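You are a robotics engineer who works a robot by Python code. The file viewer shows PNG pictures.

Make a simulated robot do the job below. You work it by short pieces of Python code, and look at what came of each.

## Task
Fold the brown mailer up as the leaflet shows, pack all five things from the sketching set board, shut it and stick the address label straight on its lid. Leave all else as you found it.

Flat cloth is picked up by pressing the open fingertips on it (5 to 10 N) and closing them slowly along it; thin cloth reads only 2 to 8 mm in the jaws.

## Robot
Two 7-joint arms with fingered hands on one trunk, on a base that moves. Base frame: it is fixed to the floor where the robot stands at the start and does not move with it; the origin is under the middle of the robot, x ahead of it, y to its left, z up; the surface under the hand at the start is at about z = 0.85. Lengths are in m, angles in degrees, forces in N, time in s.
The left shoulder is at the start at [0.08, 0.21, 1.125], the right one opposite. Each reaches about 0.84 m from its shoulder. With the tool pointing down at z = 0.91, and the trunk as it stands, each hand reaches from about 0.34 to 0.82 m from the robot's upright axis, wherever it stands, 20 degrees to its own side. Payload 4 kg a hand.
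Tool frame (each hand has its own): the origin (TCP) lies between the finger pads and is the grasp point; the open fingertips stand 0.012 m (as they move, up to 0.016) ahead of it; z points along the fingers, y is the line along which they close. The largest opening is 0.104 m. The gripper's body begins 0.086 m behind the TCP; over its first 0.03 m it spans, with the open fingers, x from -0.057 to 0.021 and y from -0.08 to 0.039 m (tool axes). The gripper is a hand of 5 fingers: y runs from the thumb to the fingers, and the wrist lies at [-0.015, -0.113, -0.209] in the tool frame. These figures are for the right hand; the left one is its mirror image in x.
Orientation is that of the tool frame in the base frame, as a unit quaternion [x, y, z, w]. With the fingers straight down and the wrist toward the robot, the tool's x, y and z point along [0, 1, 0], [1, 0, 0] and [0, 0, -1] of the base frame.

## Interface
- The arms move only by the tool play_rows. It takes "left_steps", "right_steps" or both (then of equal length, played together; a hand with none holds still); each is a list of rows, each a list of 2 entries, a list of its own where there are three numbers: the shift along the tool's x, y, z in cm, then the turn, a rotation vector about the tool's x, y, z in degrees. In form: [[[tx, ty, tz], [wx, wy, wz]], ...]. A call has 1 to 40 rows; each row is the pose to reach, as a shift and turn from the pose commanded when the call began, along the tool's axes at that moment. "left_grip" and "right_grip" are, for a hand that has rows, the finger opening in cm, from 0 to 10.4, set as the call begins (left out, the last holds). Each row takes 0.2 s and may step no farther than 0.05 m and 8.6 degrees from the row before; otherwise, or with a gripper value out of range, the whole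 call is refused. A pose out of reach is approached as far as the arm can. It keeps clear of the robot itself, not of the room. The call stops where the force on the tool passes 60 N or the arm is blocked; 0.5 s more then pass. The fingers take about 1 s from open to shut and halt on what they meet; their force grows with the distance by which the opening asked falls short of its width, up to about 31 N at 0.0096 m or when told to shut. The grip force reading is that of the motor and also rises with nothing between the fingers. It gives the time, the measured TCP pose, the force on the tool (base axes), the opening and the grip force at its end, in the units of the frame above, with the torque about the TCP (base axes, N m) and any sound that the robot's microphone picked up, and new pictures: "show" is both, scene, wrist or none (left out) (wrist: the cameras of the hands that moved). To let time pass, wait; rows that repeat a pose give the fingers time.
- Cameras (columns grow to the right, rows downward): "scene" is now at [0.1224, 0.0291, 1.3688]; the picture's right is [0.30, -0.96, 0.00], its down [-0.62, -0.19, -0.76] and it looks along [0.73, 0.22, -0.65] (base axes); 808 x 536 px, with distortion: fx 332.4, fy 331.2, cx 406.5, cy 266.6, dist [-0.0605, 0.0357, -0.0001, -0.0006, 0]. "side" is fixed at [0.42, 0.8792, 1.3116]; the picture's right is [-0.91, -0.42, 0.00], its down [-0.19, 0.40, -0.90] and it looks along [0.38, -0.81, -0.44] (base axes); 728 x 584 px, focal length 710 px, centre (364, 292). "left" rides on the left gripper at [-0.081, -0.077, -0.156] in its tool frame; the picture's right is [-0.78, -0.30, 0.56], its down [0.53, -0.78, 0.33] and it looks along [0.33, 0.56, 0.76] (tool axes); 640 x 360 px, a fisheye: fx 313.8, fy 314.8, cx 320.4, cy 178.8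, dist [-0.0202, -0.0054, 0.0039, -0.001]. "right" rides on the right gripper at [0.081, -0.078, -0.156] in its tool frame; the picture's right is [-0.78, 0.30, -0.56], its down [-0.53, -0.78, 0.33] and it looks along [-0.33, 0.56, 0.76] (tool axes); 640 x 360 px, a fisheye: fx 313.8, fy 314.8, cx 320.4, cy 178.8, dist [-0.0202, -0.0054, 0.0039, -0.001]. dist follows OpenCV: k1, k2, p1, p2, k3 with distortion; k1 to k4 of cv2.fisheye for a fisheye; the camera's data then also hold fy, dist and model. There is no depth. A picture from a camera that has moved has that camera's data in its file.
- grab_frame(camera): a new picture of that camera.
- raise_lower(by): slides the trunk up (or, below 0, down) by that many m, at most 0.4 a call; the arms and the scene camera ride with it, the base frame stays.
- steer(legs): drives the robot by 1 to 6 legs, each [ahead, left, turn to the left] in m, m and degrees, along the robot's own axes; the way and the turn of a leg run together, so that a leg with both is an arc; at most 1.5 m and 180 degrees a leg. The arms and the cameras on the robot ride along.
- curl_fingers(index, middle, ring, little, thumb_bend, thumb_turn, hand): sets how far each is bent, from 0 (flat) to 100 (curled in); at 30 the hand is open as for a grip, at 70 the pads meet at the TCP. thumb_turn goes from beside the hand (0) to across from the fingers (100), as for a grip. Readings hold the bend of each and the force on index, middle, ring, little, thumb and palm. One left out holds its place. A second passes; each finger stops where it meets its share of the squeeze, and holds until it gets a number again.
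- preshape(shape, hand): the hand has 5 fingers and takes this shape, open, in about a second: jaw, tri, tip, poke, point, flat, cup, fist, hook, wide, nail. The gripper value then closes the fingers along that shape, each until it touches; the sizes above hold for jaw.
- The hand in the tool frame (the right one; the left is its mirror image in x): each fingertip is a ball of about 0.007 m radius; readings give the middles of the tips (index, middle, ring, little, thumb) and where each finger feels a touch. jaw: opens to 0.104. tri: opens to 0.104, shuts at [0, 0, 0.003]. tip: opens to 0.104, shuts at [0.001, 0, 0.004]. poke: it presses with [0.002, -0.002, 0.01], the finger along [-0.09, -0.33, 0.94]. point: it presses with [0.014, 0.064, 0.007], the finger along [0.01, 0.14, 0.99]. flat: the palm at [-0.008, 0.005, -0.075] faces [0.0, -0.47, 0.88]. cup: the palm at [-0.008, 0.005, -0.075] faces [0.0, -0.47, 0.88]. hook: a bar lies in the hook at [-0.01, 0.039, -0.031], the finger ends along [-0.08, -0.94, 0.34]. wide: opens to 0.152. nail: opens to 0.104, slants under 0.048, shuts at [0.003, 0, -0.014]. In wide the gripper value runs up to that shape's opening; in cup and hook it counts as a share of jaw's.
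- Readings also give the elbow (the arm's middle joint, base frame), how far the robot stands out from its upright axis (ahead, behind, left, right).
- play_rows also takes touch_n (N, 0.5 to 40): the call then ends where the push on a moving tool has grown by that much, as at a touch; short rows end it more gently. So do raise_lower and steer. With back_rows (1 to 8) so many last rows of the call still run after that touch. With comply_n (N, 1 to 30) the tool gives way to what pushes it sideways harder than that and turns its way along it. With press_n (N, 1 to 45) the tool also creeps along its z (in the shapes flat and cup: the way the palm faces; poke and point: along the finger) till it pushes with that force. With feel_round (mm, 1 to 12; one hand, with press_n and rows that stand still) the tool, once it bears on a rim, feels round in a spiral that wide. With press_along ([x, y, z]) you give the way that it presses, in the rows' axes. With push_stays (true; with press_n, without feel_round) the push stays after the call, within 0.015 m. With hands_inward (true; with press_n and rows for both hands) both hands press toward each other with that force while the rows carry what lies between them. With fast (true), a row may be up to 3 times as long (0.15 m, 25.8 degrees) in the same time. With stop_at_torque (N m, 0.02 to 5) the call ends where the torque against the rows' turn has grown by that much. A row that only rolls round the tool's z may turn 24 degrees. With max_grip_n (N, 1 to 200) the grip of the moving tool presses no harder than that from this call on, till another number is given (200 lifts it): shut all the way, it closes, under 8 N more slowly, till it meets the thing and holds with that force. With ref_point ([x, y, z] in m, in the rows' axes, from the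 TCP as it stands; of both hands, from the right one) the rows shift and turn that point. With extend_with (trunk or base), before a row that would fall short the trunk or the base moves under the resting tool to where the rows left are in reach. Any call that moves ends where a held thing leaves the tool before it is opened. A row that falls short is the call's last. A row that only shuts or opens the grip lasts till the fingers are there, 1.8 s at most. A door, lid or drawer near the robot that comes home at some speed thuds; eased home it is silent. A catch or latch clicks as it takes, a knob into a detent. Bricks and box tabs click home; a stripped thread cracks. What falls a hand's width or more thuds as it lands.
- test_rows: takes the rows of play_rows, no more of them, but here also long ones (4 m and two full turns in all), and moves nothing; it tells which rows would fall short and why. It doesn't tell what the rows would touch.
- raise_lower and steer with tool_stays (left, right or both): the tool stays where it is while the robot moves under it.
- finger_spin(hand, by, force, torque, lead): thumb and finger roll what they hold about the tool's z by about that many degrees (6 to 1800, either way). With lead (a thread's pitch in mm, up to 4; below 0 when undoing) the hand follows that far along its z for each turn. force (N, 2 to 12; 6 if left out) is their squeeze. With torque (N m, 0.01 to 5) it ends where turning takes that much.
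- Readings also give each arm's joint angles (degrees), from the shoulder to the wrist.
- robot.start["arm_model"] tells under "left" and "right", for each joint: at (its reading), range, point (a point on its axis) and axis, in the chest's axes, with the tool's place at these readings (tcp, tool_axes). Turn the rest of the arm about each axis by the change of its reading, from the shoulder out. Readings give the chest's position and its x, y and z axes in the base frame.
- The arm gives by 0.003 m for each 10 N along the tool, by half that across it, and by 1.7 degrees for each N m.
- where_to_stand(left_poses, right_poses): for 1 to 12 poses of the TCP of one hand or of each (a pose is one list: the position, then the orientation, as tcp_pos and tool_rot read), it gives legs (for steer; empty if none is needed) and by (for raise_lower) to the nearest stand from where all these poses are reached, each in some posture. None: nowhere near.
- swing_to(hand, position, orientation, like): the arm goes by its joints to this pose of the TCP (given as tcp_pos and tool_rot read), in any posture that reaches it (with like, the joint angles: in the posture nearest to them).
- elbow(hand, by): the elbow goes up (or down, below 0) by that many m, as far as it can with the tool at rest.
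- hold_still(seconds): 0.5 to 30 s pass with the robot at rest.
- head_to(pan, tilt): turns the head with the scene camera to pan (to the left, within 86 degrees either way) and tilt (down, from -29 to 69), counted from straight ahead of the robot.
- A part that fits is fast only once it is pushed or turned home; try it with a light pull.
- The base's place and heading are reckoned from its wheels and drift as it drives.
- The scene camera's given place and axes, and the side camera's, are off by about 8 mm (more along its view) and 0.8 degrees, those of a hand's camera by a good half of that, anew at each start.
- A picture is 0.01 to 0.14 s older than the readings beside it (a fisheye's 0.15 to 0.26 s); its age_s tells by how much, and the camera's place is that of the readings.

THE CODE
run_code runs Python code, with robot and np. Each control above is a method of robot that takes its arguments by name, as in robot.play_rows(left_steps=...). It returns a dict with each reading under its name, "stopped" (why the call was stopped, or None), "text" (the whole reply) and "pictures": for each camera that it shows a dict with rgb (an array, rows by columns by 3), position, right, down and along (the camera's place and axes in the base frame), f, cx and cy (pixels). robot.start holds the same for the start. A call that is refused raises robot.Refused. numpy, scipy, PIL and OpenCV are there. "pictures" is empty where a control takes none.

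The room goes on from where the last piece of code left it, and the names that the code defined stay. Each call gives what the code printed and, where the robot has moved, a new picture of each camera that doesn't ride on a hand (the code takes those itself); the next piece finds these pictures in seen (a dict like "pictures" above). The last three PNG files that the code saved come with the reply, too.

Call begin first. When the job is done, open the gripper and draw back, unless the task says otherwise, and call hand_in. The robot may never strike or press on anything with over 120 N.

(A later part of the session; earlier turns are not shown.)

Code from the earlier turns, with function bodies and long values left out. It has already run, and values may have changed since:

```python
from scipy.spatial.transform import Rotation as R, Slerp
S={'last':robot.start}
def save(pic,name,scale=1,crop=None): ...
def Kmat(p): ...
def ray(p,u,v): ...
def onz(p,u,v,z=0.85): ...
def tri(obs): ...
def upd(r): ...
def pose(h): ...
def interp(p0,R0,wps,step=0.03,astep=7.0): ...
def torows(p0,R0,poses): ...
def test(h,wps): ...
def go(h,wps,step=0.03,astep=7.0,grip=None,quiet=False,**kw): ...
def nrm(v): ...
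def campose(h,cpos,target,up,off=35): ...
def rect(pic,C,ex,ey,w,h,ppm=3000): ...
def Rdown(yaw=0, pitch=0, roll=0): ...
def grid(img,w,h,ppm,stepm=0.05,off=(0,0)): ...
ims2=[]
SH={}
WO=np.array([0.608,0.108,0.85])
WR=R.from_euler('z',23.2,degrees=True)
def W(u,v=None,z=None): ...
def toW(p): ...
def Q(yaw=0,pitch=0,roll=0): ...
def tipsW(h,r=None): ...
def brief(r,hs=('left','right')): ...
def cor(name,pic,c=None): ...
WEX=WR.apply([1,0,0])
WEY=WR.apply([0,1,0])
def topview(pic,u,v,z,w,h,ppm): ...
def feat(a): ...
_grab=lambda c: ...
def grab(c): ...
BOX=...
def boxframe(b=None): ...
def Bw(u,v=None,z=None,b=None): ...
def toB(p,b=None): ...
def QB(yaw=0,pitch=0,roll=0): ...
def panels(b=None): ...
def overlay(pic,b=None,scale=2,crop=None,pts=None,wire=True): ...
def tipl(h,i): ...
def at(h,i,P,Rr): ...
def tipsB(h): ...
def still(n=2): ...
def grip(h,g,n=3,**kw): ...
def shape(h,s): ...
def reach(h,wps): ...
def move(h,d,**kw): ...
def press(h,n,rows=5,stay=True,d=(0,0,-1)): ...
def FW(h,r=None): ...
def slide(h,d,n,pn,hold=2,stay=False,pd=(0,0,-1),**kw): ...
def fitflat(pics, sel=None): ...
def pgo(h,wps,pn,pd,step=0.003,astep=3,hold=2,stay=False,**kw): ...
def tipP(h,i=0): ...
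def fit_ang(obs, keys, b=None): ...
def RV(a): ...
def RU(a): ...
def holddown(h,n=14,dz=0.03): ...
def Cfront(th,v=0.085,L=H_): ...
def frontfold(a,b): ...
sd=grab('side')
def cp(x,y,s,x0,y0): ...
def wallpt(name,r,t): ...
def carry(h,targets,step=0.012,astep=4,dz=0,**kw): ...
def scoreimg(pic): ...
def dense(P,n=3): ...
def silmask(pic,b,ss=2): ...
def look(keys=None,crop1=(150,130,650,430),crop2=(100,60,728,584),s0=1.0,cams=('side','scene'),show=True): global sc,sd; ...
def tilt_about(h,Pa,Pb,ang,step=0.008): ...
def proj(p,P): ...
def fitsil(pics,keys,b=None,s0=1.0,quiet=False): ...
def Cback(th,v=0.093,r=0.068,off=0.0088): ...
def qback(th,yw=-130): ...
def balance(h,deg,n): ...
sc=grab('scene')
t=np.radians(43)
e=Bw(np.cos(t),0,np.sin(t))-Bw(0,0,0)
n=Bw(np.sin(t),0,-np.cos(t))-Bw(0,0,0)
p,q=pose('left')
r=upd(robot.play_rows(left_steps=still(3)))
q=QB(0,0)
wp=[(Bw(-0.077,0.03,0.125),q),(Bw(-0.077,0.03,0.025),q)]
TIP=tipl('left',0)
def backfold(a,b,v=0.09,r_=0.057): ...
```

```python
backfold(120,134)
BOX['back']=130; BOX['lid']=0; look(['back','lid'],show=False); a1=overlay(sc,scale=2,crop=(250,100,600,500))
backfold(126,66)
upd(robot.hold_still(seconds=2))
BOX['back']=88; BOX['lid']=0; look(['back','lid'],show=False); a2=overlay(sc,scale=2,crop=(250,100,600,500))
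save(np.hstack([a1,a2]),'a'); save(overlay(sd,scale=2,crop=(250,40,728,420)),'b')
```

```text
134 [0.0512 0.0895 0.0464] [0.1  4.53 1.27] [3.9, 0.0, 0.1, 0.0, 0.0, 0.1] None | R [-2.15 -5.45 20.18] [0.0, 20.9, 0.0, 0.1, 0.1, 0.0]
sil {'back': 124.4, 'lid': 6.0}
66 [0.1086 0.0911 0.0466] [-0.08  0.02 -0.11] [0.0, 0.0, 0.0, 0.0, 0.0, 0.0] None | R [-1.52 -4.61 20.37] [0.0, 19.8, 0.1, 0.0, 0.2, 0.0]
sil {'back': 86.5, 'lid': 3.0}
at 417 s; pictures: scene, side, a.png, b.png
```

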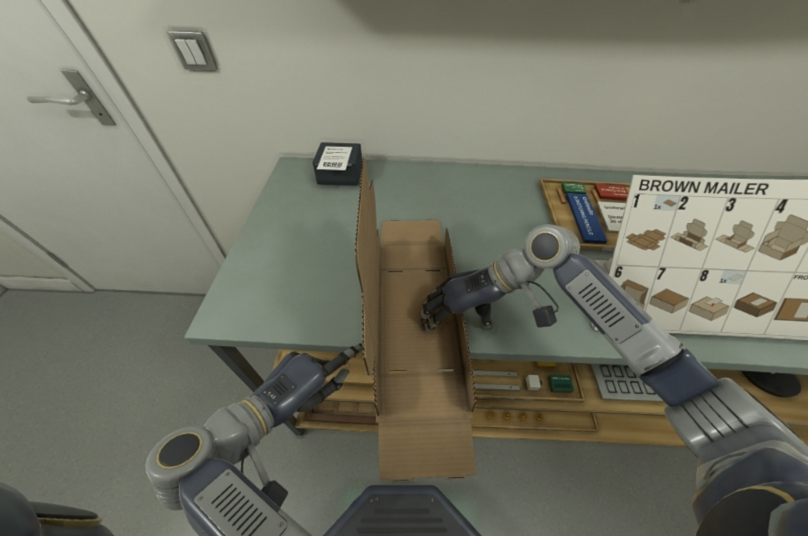

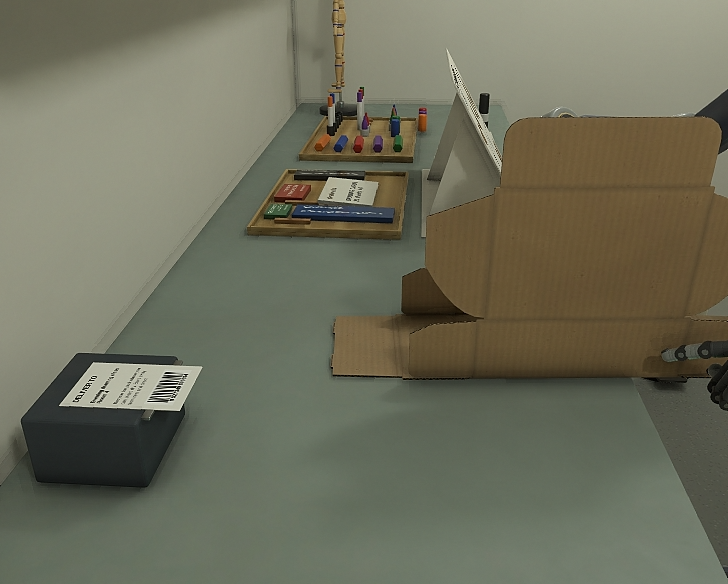

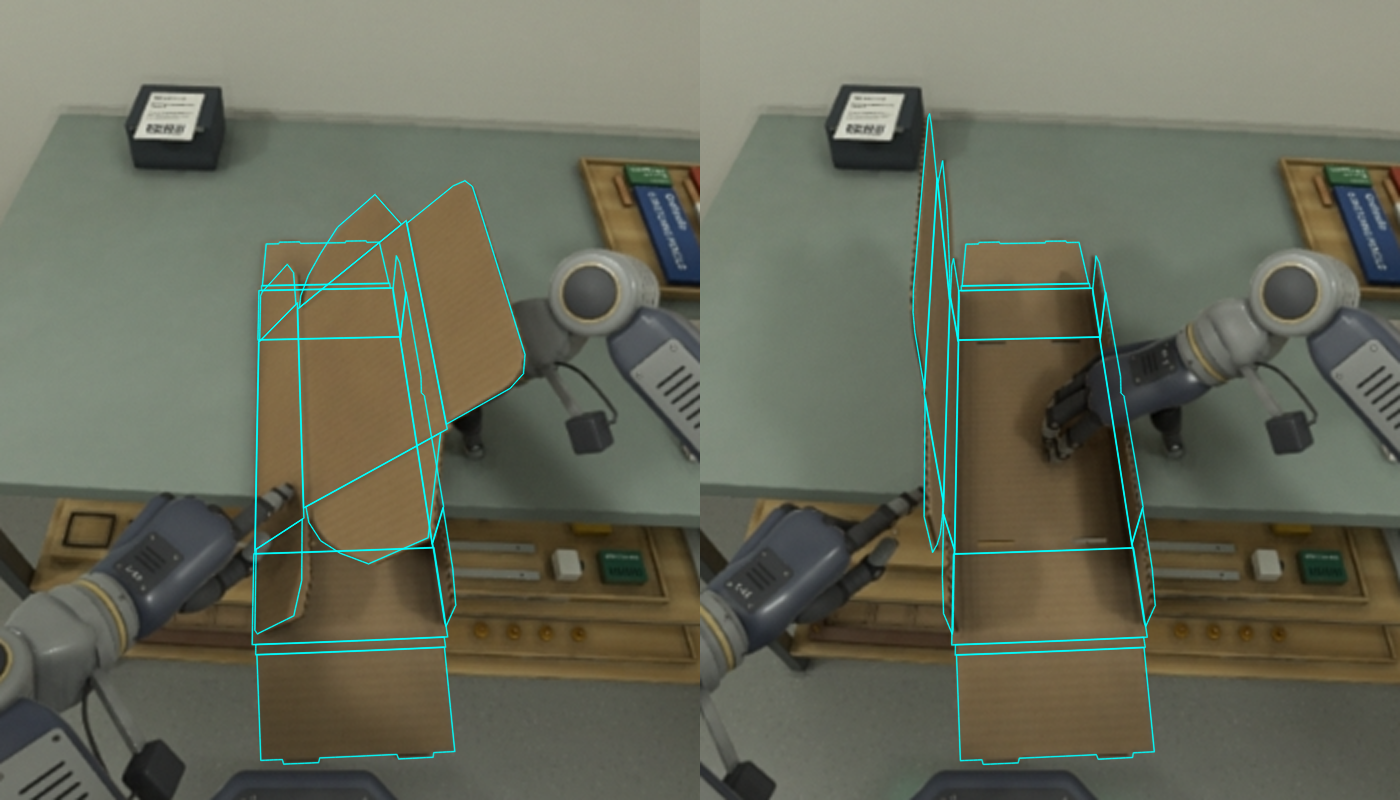

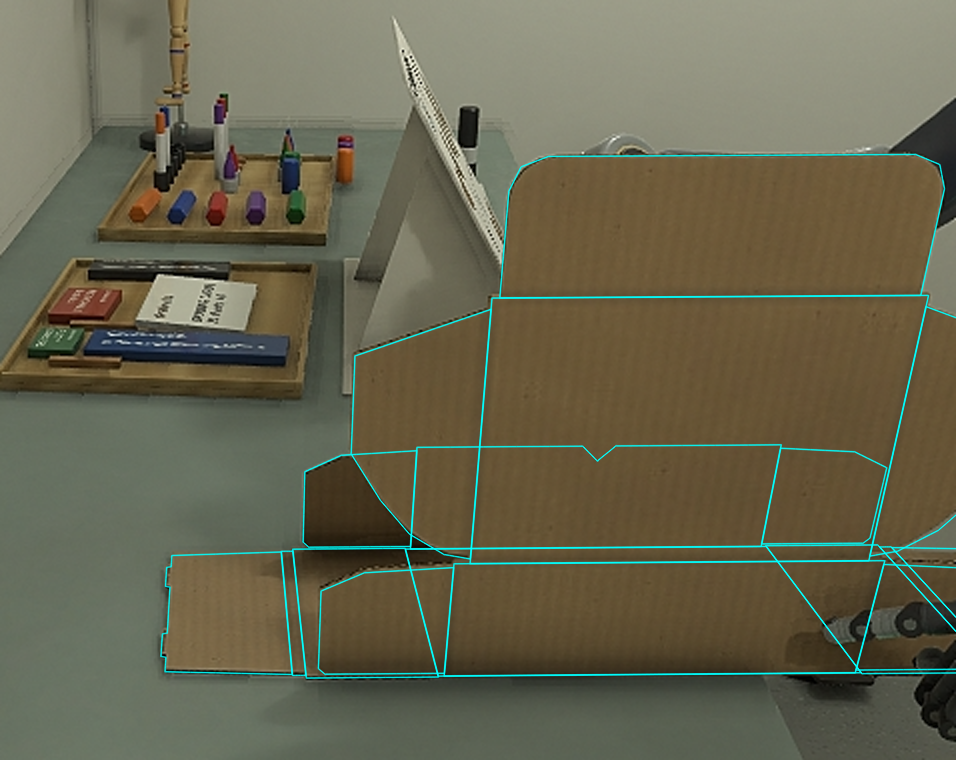

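```python
BOX.update(back=88,lid=0.5)
pc=dict(sd); Rt=Rdown(25,15); pt=np.array([0.5778,0.5296,1.1288])
def tp(u,v,x):
    o,d=ray(pc,u,v); o=Rt.inv().apply(o-pt); d=Rt.inv().apply(d); return o+d*(x-o[0])/d[0]
print('check tips',tp(284,262,-0.0006),tp(476,308,0))
for nme,u,v,x in (('iDIP',299,242,0.003),('iPIP',320,205,0.002),('iMCP',352,152,-0.005),('thDIP',476,277,0.008),('thMCP',477,218,0),('thbase',470,175,0),('litMCP',386,163,0.05),('litPIP',378,238,0.05),('litDIP',415,236,0.045),('midPIP',335,232,0.012),('heel',545,158,0.04),('back',372,108,0.01),('back2',520,68,0.01),('flangeTop',548,14,0.012),('flangeBot',603,130,0.03)):
    print(nme,tp(u,v,x))
for nme,k,pts in (('poke',1,(('tip',682,264,-0.002),('iDIP',680,242,0.004),('thMCP',785,197,0),('thDIP',730,226,0))),('point',0,(('tip',107,226,-0.013),('iDIP',115,206,-0.006),('iPIP',135,170,-0.004))),('jaw0',4,(('tip',672,598,0.01),('thtip',705,592,0),('thDIP',733,567,0.007),('thMCP',768,520,0),('litPIP',673,531,0.05)))):
    for n2,u,v,x in pts: print(nme,n2,tp(u-480*(k%3)+170,v-320*(k//3)+20,x))
save(np.hstack([ims2[1],ims2[0]]),'a',1.6)
```

```text
check tips [-0.0006  0.0593  0.0004] [ 0.     -0.0578  0.001 ]
iDIP [ 0.003   0.0537 -0.0153]
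iPIP [ 0.002   0.0472 -0.0393]
iMCP [-0.005   0.037  -0.0707]
thDIP [ 0.008  -0.0488 -0.0215]
thMCP [ 0.     -0.04   -0.0531]
thbase [ 0.     -0.0282 -0.0758]
litMCP [ 0.05    0.024  -0.0837]
litPIP [ 0.05    0.0176 -0.0464]
litDIP [ 0.045  -0.0007 -0.0501]
midPIP [ 0.012   0.0361 -0.0297]
heel [ 0.04   -0.0511 -0.1028]
back [ 0.01    0.0338 -0.0991]
back2 [ 0.01   -0.0325 -0.1367]
flangeTop [ 0.012  -0.0363 -0.1639]
flangeBot [ 0.03   -0.077  -0.1212]
poke tip [-0.002   0.0063  0.002 ]
poke iDIP [ 0.004   0.0119 -0.0138]
poke thMCP [ 0.     -0.0387 -0.0534]
poke thDIP [ 0.     -0.0138 -0.0289]
point tip [-0.013   0.0653 -0.003 ]
point iDIP [-0.006   0.0634 -0.0192]
point iPIP [-0.004   0.0571 -0.0436]
jaw0 tip [0.01   0.0113 0.0067]
jaw0 thtip [ 0.     -0.0079  0.0028]
jaw0 thDIP [ 0.007  -0.0177 -0.0196]
jaw0 thMCP [ 0.     -0.03   -0.0493]
jaw0 litPIP [ 0.05    0.0257 -0.0481]
at 417 s; pictures: a.png
```

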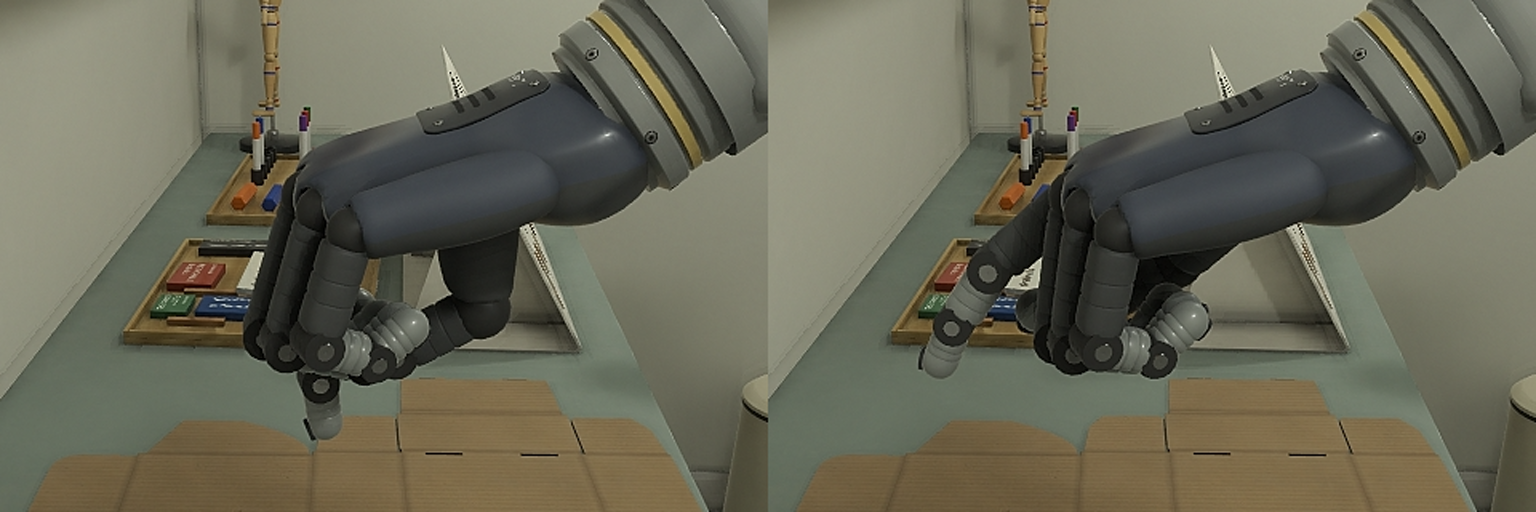

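```python
MCP=np.array([[-0.004,0.028,-0.078],[0.013,0.029,-0.080],[0.029,0.026,-0.081],[0.045,0.021,-0.084]])
LEN=[(0.044,0.025,0.017),(0.047,0.027,0.017),(0.044,0.025,0.017),(0.037,0.020,0.015)]
def fingerjoints(i,tip):
    a,b,c=LEN[i]; d=np.array(tip)-MCP[i]; D=np.hypot(d[1],d[2]); ks=np.radians(np.linspace(0,110,111))
    ey=a+b*np.cos(ks)+c*np.cos(1.8*ks); ez=b*np.sin(ks)+c*np.sin(1.8*ks); j=np.argmin(abs(np.hypot(ey,ez)-D)); k=ks[j]
    t0=np.arctan2(d[2],d[1])-np.arctan2(ez[j],ey[j])
    P1=MCP[i]+[d[0]*0.5,a*np.cos(t0),a*np.sin(t0)]; P2=P1+[d[0]*0.3,b*np.cos(t0+k),b*np.sin(t0+k)]
    return [MCP[i],P1,P2,np.array(tip)]
def handspheres(h,tips):
    m=np.array([1 if h=='left' else -1,1,1]); T=np.array(tips)*m; out=[]
    def seg(n,a,b,r0,r1):
        k=max(2,int(np.linalg.norm(np.array(b)-a)/0.007)+1)
        for s in np.linspace(0,1,k): out.append((n,np.array(a)*(1-s)+np.array(b)*s,r0*(1-s)+r1*s))
    for i,n in enumerate(('index','middle','ring','little')):
        J=fingerjoints(i,T[i]); seg(n+'1',J[0],J[1],0.0095,0.009); seg(n+'2',J[1],J[2],0.0085,0.008); seg(n+'3',J[2],J[3],0.0075,0.007)
        seg('palm',MCP[i]+[0,-0.005,-0.006],[-0.002+0.012*i,-0.042,-0.115],0.013,0.02)
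    t=T[4]; tb=np.array([0,-0.03,-0.085])
    if t[1]>0.02: Mj,Dj=np.array([-0.015,-0.015,-0.052]),t+[0,-0.021,-0.001]
    elif t[2]<-0.03 and t[0]>-0.03: Mj,Dj=np.array([0,-0.039,-0.053]),np.array([-0.003,-0.014,-0.029])
    else: Mj=tb+0.4*(t-tb)+[0,-0.005,0]; Dj=tb+0.76*(t-tb)+[0,-0.004,0]
    seg('thumb1',tb,Mj,0.015,0.012); seg('thumb2',Mj,Dj,0.010,0.009); seg('thumb3',Dj,t,0.008,0.0075)
    seg('wrist',[0.015,-0.065,-0.146],[0.015,-0.113,-0.209],0.036,0.048); seg('cam',[-0.02,-0.085,-0.17],[-0.081,-0.077,-0.156],0.008,0.008); out.append(('cam',np.array([-0.085,-0.083,-0.164]),0.022))
    return [o[0] for o in out],np.array([o[1] for o in out])*m,np.array([o[2] for o in out])
def polydist(C,name,PP):
    o,M=panels.FR[name]; L=(C-o)@M; V=((PP[name]-o)@M)[:,:2]; a=V; b=np.roll(V,-1,0); ab=b-a
    t=np.clip(((L[:,None,:2]-a)*ab).sum(2)/(ab*ab).sum(1),0,1); de=np.linalg.norm(L[:,None,:2]-(a+t[...,None]*ab),axis=2).min(1)
    x,y=L[:,0:1],L[:,1:2]; ins=(((a[:,1]>y)!=(b[:,1]>y))&(x<a[:,0]+(y-a[:,1])*ab[:,0]/(ab[:,1]+1e-12))).sum(1)%2==1
    return np.hypot(np.where(ins,0,de),L[:,2])-0.0015
LEAF=np.array([[-0.130,-0.372,0],[0.004,-0.365,0.265],[0.068,-0.38,0]])
def clear(h,ps,tips,b=None,thr=0.006,skip=()):
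    N,C,Rad=handspheres(h,tips); C=ps[0]+ps[1].apply(C); PP=panels(b); res=[]
    for n in PP:
        d=polydist(C,n,PP)-Rad
        for i in np.argsort(d):
            if (n,N[i]) in skip: continue
            if d[i]<thr: res.append(f"{n}/{N[i]}:{d[i]*1000:.0f}")
            break
    CW=toW(C); on=CW[:,0]+Rad>-0.165+0.062*CW[:,1]
    if on.any():
        d=np.where(on,CW[:,2]-Rad,1); i=d.argmin()
        if d[i]<thr: res.append(f"table/{N[i]}:{d[i]*1000:.0f}")
    d=np.where((CW[:,2]-Rad<0.28)&(CW[:,0]+Rad>-0.135+0.5*np.clip(CW[:,2]-Rad,0,1))&(CW[:,0]-Rad<0.08),CW[:,1]-Rad+0.362,1); i=d.argmin()
    if d[i]<0.03: res.append(f"leaflet/{N[i]}:{d[i]*1000:.0f}")
    return res
def mir(t): return np.array(t)*[-1,1,1]
POKE={'left':np.array(SH['poke']),'right':mir(SH['poke'])}
def outer(name,ang,r,t,off=0.0085,b=None):
    bb=dict(b or BOX); bb[name]=ang; panels(bb); o,M=panels.FR[name]; return o+M@np.array([r,t,-off]),bb
def sweep(h,tips,name,plan,b=None,i=0,show=True):
    # plan rows: ang, r, t, Wyaw, pitch, roll
    plan=np.array(plan,float); wps=[]; angs=np.linspace(plan[0,0],plan[-1,0],int(abs(plan[-1,0]-plan[0,0])/7)+2)
    for k,a in enumerate(angs):
        r,t,yw,pi,ro=[np.interp(a,plan[:,0],plan[:,j]) for j in range(1,6)]
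        P,bb=outer(name,a,r,t,b=b); w=at(h,tips[i],P,Q(yw,pi,ro)); wps.append(w)
        bb[name]=max(a,(b or BOX)[name])
        c=clear(h,w,tips,bb,skip=[(name,'index3')])
        if c and show: print(round(a),c)
    return wps
print('eFR'); w1=sweep('right',POKE['right'],'eFR',[(-15,0.052,0.060,70,8,0),(128,0.052,0.060,60,8,0)])
print('eBR'); w2=sweep('right',POKE['right'],'eBR',[(-8,0.066,0.054,80,33,0),(20,0.064,0.056,80,22,0),(50,0.054,0.060,75,8,0),(128,0.052,0.060,60,8,0)])
print(reach('right',w1),reach('right',w2))
hl=at('left',POKE['left'][0],Bw(-0.01,0.04,0.009),Q(5,10)); print(clear('left',hl,POKE['left'],thr=0.02))
print(reach('left',[(W(-0.27,0.25,0.13),Q(-20,20)),(W(-0.33,0.1,0.17),Q(0,15)),(hl[0]+[0,0,0.12],hl[1]),hl]))
```

```text
eFR
-8 ['eFR/index2:2']
-1 ['eFR/index2:-3']
5 ['eFR/index2:-3']
12 ['eFR/index2:-3']
19 ['eFR/index2:-2']
26 ['eFR/index2:-2']
33 ['eFR/index2:-1']
39 ['eFR/index2:-1']
46 ['eFR/index2:-0']
53 ['eFR/index2:1']
60 ['eFR/index2:1']
67 ['eFR/index2:2']
74 ['eFR/index2:2']
80 ['eFR/index2:3']
87 ['eFR/index2:3']
94 ['eFR/index2:4']
101 ['eFR/index2:4']
108 ['eFR/index2:5']
114 ['eFR/index2:5']
121 ['eFR/index2:5']
128 ['eFR/index2:5']
eBR
-8 ['eBR/thumb3:4', 'dR/index1:-3']
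-1 ['eBR/index2:2', 'dR/index1:1']
6 ['eBR/index2:1', 'dR/index1:4']
12 ['eBR/index2:2']
19 ['eBR/index2:3']
26 ['eBR/index2:3']
33 ['eBR/index2:4']
40 ['eBR/index2:4']
46 ['eBR/index2:4']
53 ['eBR/index2:4']
60 ['eBR/index2:4']
67 ['eBR/index2:3']
74 ['eBR/index2:3']
80 ['eBR/index2:2']
87 ['eBR/index2:2']
94 ['eBR/index2:2']
101 ['eBR/index2:1']
108 ['eBR/index2:1']
114 ['eBR/index2:0']
121 ['eBR/index2:-1']
128 ['eBR/index2:-1']
True True
['base/index3:1', 'table/index3:3']
left hand would fall short: row 1, 2, 3, 4 (row 1: the arm would meet the robot's body; short by 0.031 m and 4.0 degrees; another posture of the arm reaches the last pose; with extend_with the robot looks for a place from which the rows are in reach)
False
at 417 s; pictures: scene, side
```

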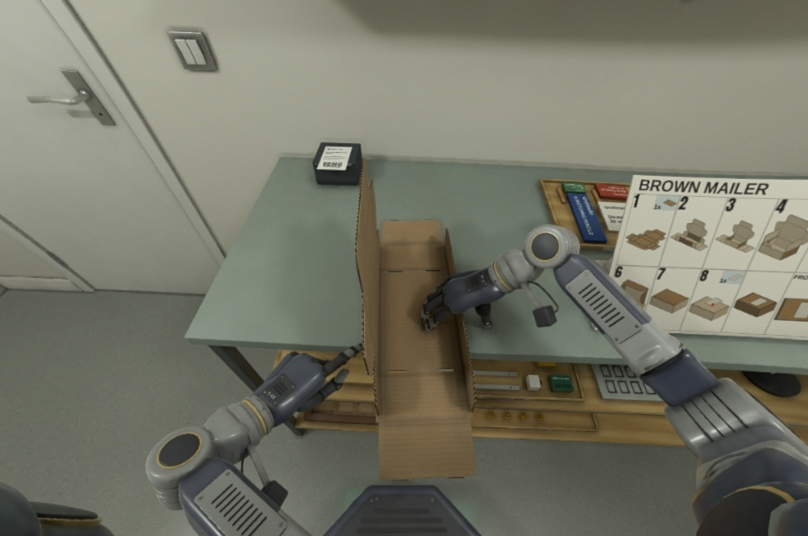

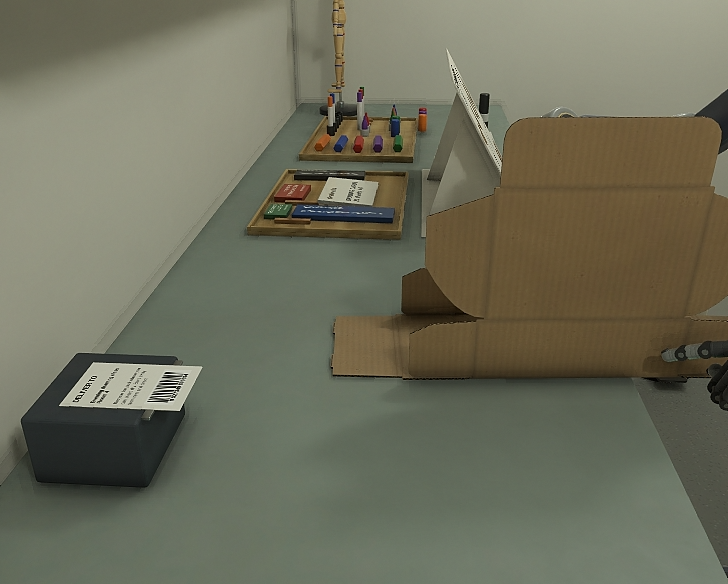

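```python
SIDE0=cor('side',_grab('side')); SIDEW=dict(position=toW(SIDE0['position']),**{k:WR.inv().apply(SIDE0[k]) for k in('right','down','along')})
def grab(c):
    p=_grab(c)
    if c!='side': return cor(c,p)
    p=dict(p); p['position']=W(SIDEW['position'])
    for k in('right','down','along'): p[k]=WR.apply(SIDEW[k])
    return p
def rereg(b0,b1):
    global WO,WR,WEX,WEY
    dy=b1['yaw']-b0['yaw']; P1=W(b1['u'],b1['v'],0)
    WR=WR*R.from_euler('z',dy,degrees=True); WO=P1-WR.apply([b0['u'],b0['v'],0]); WO[2]=0.85; WEX=WR.apply([1,0,0]); WEY=WR.apply([0,1,0])
    print('rereg du,dv mm',np.round([(b1['u']-b0['u'])*1e3,(b1['v']-b0['v'])*1e3],1),'dyaw',round(dy,2))
def robotW():
    x,y,hd=S['last']['robot x, y, heading']; p=toW([x,y,0.85]); return np.array([p[0],p[1],hd-np.degrees(WR.as_rotvec()[2])])
go('left',[at('left',TIP,W(-0.17,0.25,0.12),Q(-40,25))],step=0.03,quiet=True)
move('right',[0,0,0.11],step=0.015,quiet=True)
b0=dict(BOX); p0_=grab('scene'); fitsil([p0_],['u','v','yaw'],b=b0)
r=upd(robot.steer(legs=[[-0.10,0,0]])); print(robotW())
upd(robot.head_to(pan=0,tilt=48))
b1=dict(b0); fitsil([grab('scene')],['u','v','yaw'],b=b1); rereg(b0,b1); print(robotW())
r=upd(robot.swing_to(hand='left',position=W(-0.2,0.33,0.17).tolist(),orientation=Q(-30,20).as_quat().tolist(),like=[65,45,-55,100,65,-75,-20])); brief(r)
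look(['u','v','yaw','back','front'],crop1=(200,60,650,460),crop2=(250,40,728,420))
```

```text
sil {'u': -0.0885, 'v': -0.0144, 'yaw': 91.4}
[-0.6641  0.0217 -0.8   ]
sil {'u': -0.0895, 'v': -0.0144, 'yaw': 91.8}
rereg du,dv mm [-1.  0.] dyaw 0.38
[-0.6627  0.0255 -1.175 ]
t=428.0 stop=None
 left: tcpW=[-0.2008  0.3293  0.169 ] F=[ 0.5 -0.4  0.2] w=0.0345 ff=[0.0, 0.0, 0.0, 0.0, 0.0, 0.0] q=[96, 64, -78, 112, 89, -56, -23] elW=[-0.62  0.5   0.22]
 right: tcpW=[-0.2166 -0.0841  0.111 ] F=[-0.5  0.2 -0.1] w=0.102 ff=[0.1, 0.0, 0.0, 0.1, 0.1, 0.1] q=[43, 61, -67, 93, 89, -88, -49] elW=[-0.41 -0.38  0.21]
sil {'u': -0.0895, 'v': -0.0124, 'yaw': 91.0, 'back': 88.8, 'front': 93.4}
at 428 s; pictures: scene, side, a.png, b.png
```

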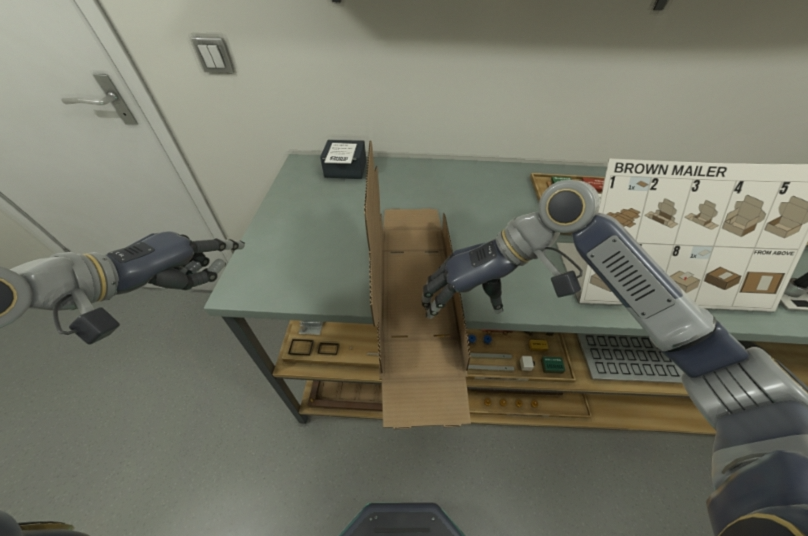

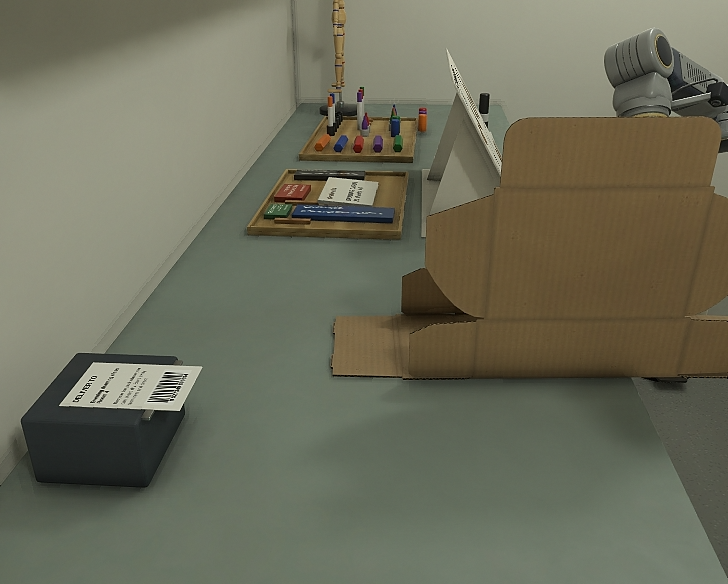

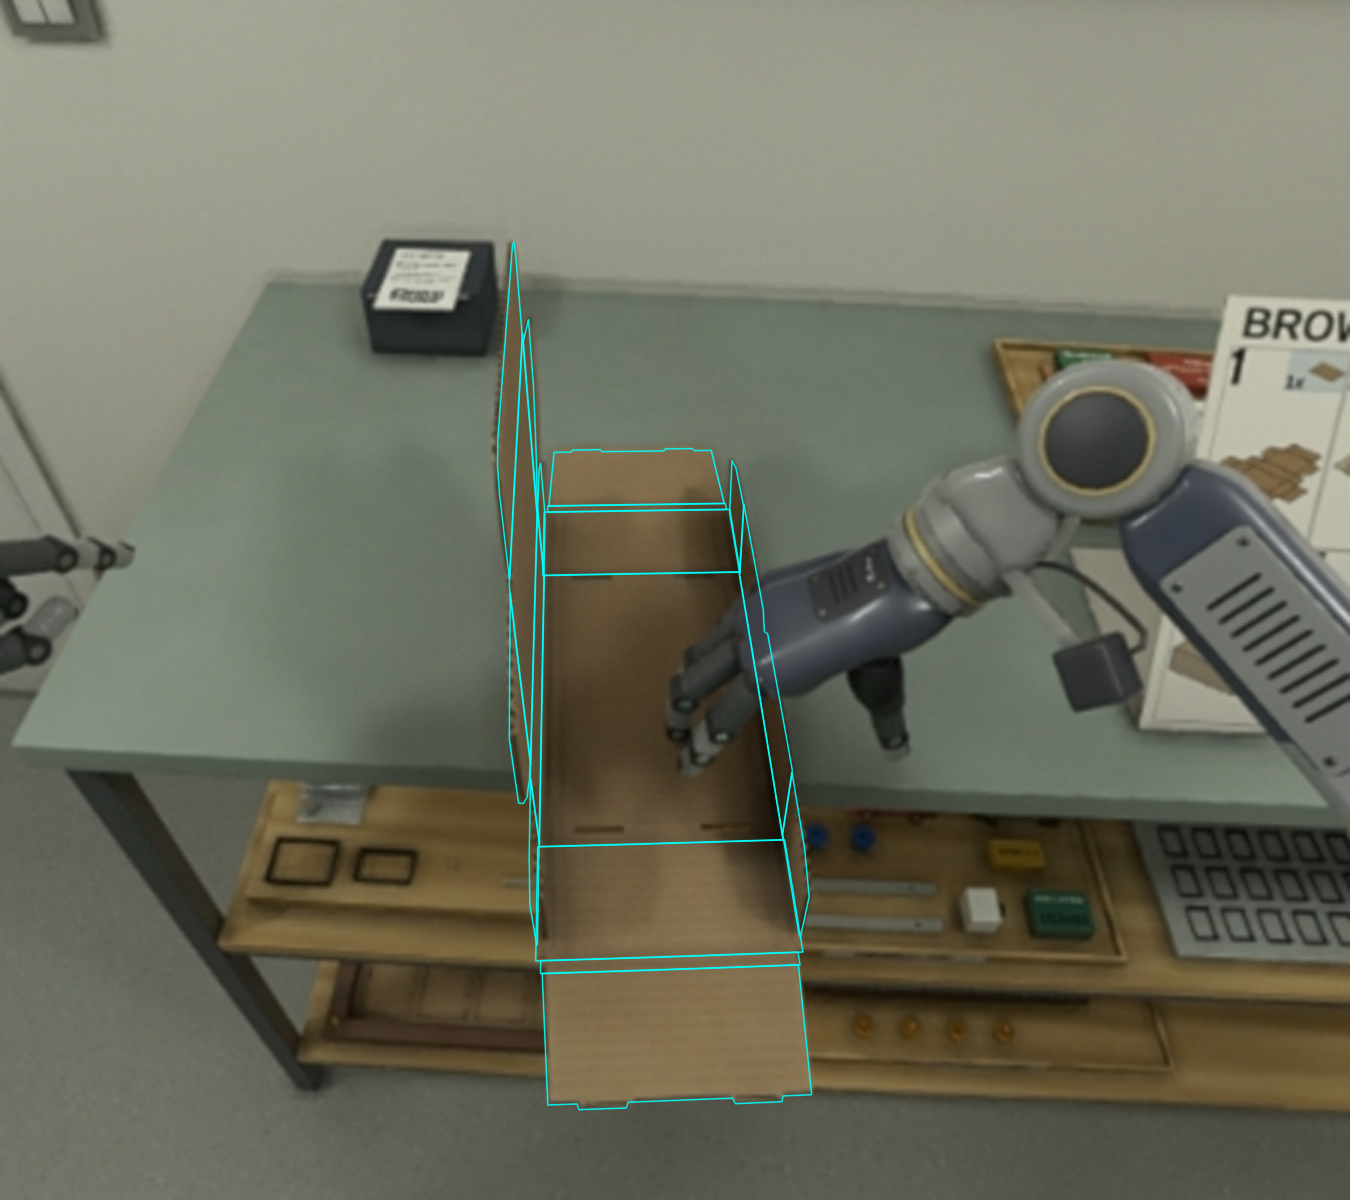

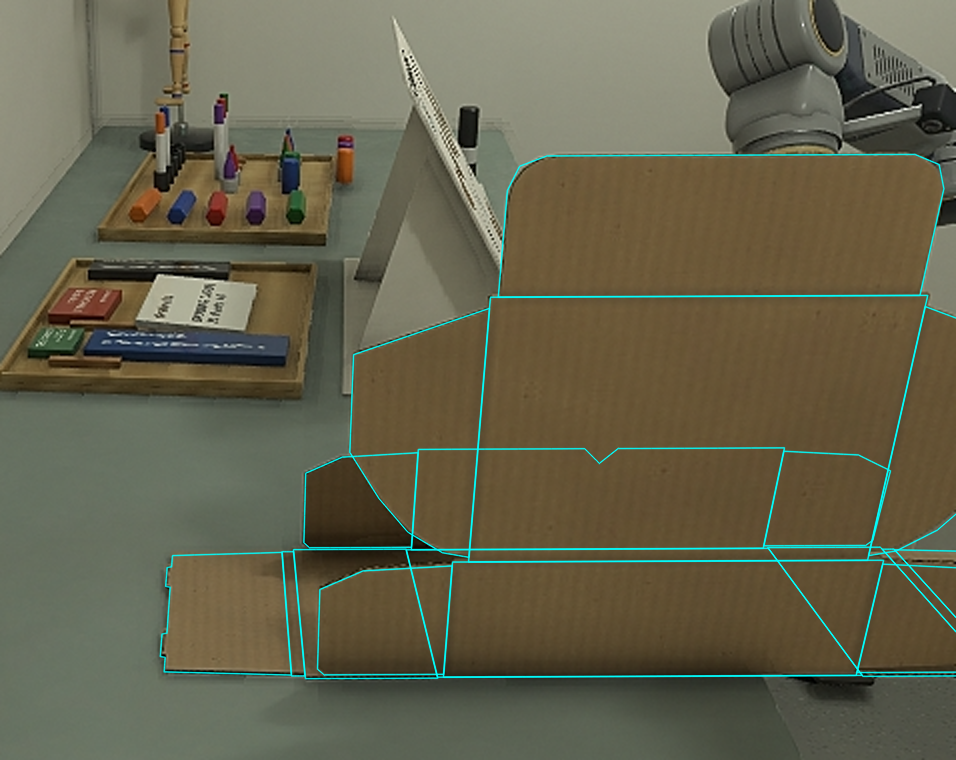

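```python
WO=np.array([0.608,0.108,0.85]); WR=R.from_euler('z',23.2,degrees=True); WEX=WR.apply([1,0,0]); WEY=WR.apply([0,1,0])
BOX.update(u=-0.0895,v=-0.0135,yaw=91.4)
def pinchfront(h,t=0.03,yawoff=0):
    grip(h,5.0); Pg=wallpt('front',0.055,t); q=QB(yawoff,0)
    go(h,[(Pg+[0,0,0.06],q)],step=0.04,quiet=True); go(h,[(Pg,q)],step=0.015,quiet=True)
    r=grip(h,0,n=6,max_grip_n=25); print('pinch',r[h+'_finger forces'])
def letgo(h,up=0.07):
    grip(h,4.0,n=4); move(h,[0,0,up],step=0.015,quiet=True); grip(h,10.4,n=2,max_grip_n=200)
pinchfront('right',0.03,2)
carry('right',[(-0.06,-0.01,85),(-0.055,0.0,57)])
look(['u','v','yaw'],s0=2,crop1=(200,60,650,460),crop2=(150,40,728,480))
```

```text
pinch [13.0, 8.9, 2.2, 0.0, 23.8, 0.1]
t=438.2 stop=None
 right: tcpW=[-0.1234 -0.0484  0.0568] F=[ 0.2 -0.5 -0.2] w=0.0001 ff=[14.7, 5.9, 3.5, 0.0, 24.1, 0.0] q=[34, 58, -70, 82, 69, -68, -23] elW=[-0.39 -0.35  0.19]
sil {'u': -0.048, 'v': -0.0065, 'yaw': 52.3}
at 438 s; pictures: scene, side, a.png, b.png
```

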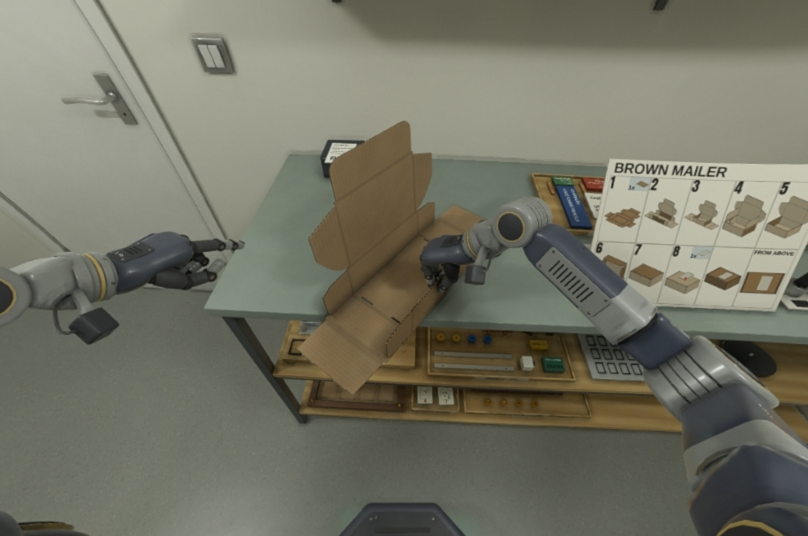

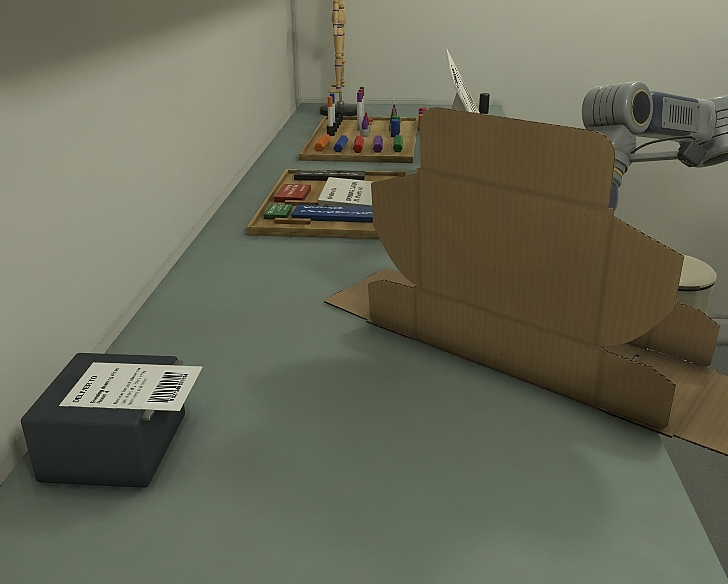

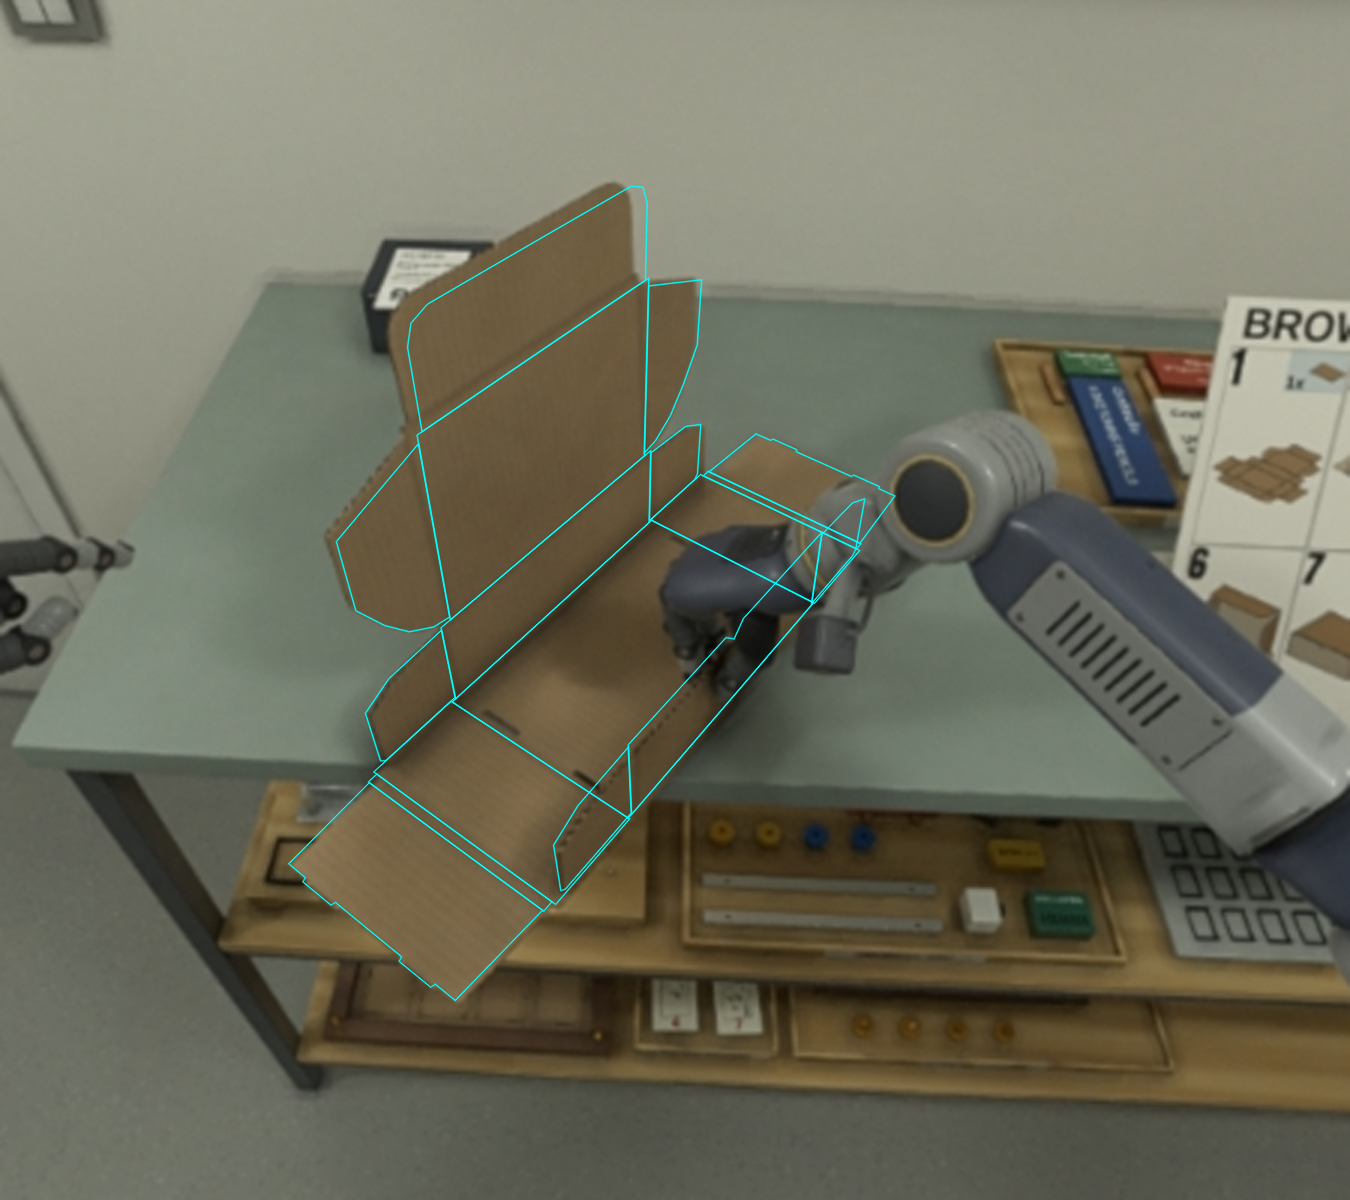

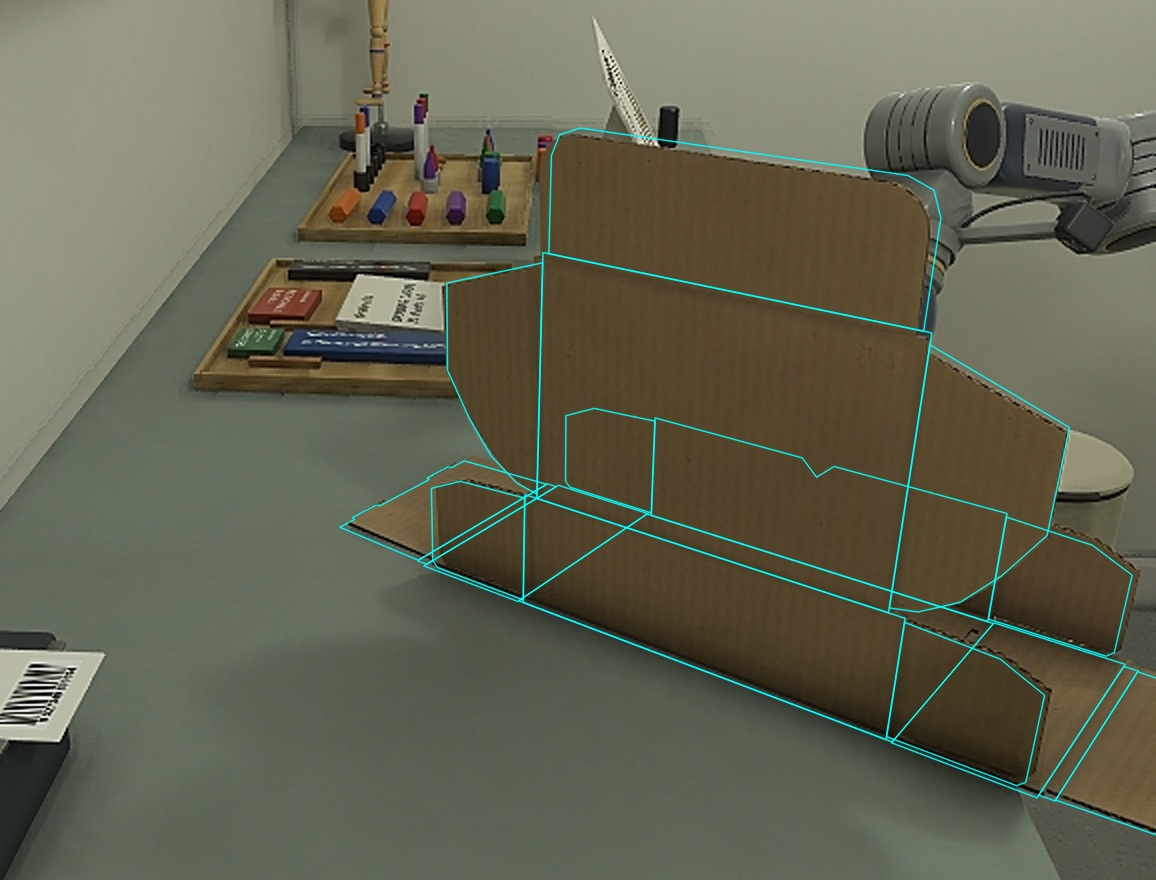

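```python
def straddle(h,v,n=18,u=-0.077):
    q=QB(0,0); go(h,[(Bw(u,v,0.12),q)],step=0.03,quiet=True); go(h,[(Bw(u,v,0.025),q)],step=0.015,quiet=True,touch_n=4); holddown(h,n)
letgo('right')
look(['u','v','yaw','back','front','lid'],show=False)
straddle('right',-0.015)
look(['u','v','yaw','back','front','lid','eBL','eFL'],crop1=(200,60,650,460),crop2=(150,40,728,480))
PT={'left':np.array(S['last']['left_fingertips'])}; PT['right']=mir(PT['left']); print(PT['left'])
Y=BOX['yaw']
print('eBL'); w1=sweep('left',PT['left'],'eBL',[(-12,0.055,0.05,Y-115,22,0),(60,0.055,0.05,Y-95,22,0),(130,0.055,0.052,Y-75,22,0)])
print('eFL'); w2=sweep('left',PT['left'],'eFL',[(-12,0.055,0.05,Y-55,22,0),(60,0.055,0.05,Y-75,22,0),(130,0.055,0.052,Y-95,22,0)])
print(reach('left',w1),reach('left',w2))
```

```text
sil {'u': -0.0525, 'v': -0.0095, 'yaw': 51.9, 'back': 85.4, 'front': 88.5, 'lid': 0.5}
hold right [-2.61 -2.07 13.26] [0.0, 18.4, 0.1, 0.0, 0.1, 0.0] [None, [-0.0074, 0.0609, 0.0121], None, None, None]
[[-0.0187 -0.0092  0.011 ]
 [-0.0192 -0.0284  0.0095]
 [-0.0185 -0.0442  0.0125]
 [-0.022  -0.0596  0.0313]
 [-0.1362 -0.0167  0.0072]]
sil {'u': -0.0525, 'v': -0.0095, 'yaw': 52.1, 'back': 85.4, 'front': 87.0, 'lid': 0.5, 'eBL': 3.4, 'eFL': 3.0}
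[[-0.0085  0.074  -0.0054]
 [ 0.0087 -0.007  -0.0576]
 [ 0.0251 -0.0104 -0.0631]
 [ 0.0374 -0.0099 -0.0668]
 [-0.0185  0.0298 -0.0269]]
eBL
8 ['eBL/index2:5']
eFL
8 ['eFL/index2:6']
True True
at 459 s; pictures: scene, side, a.png, b.png
```

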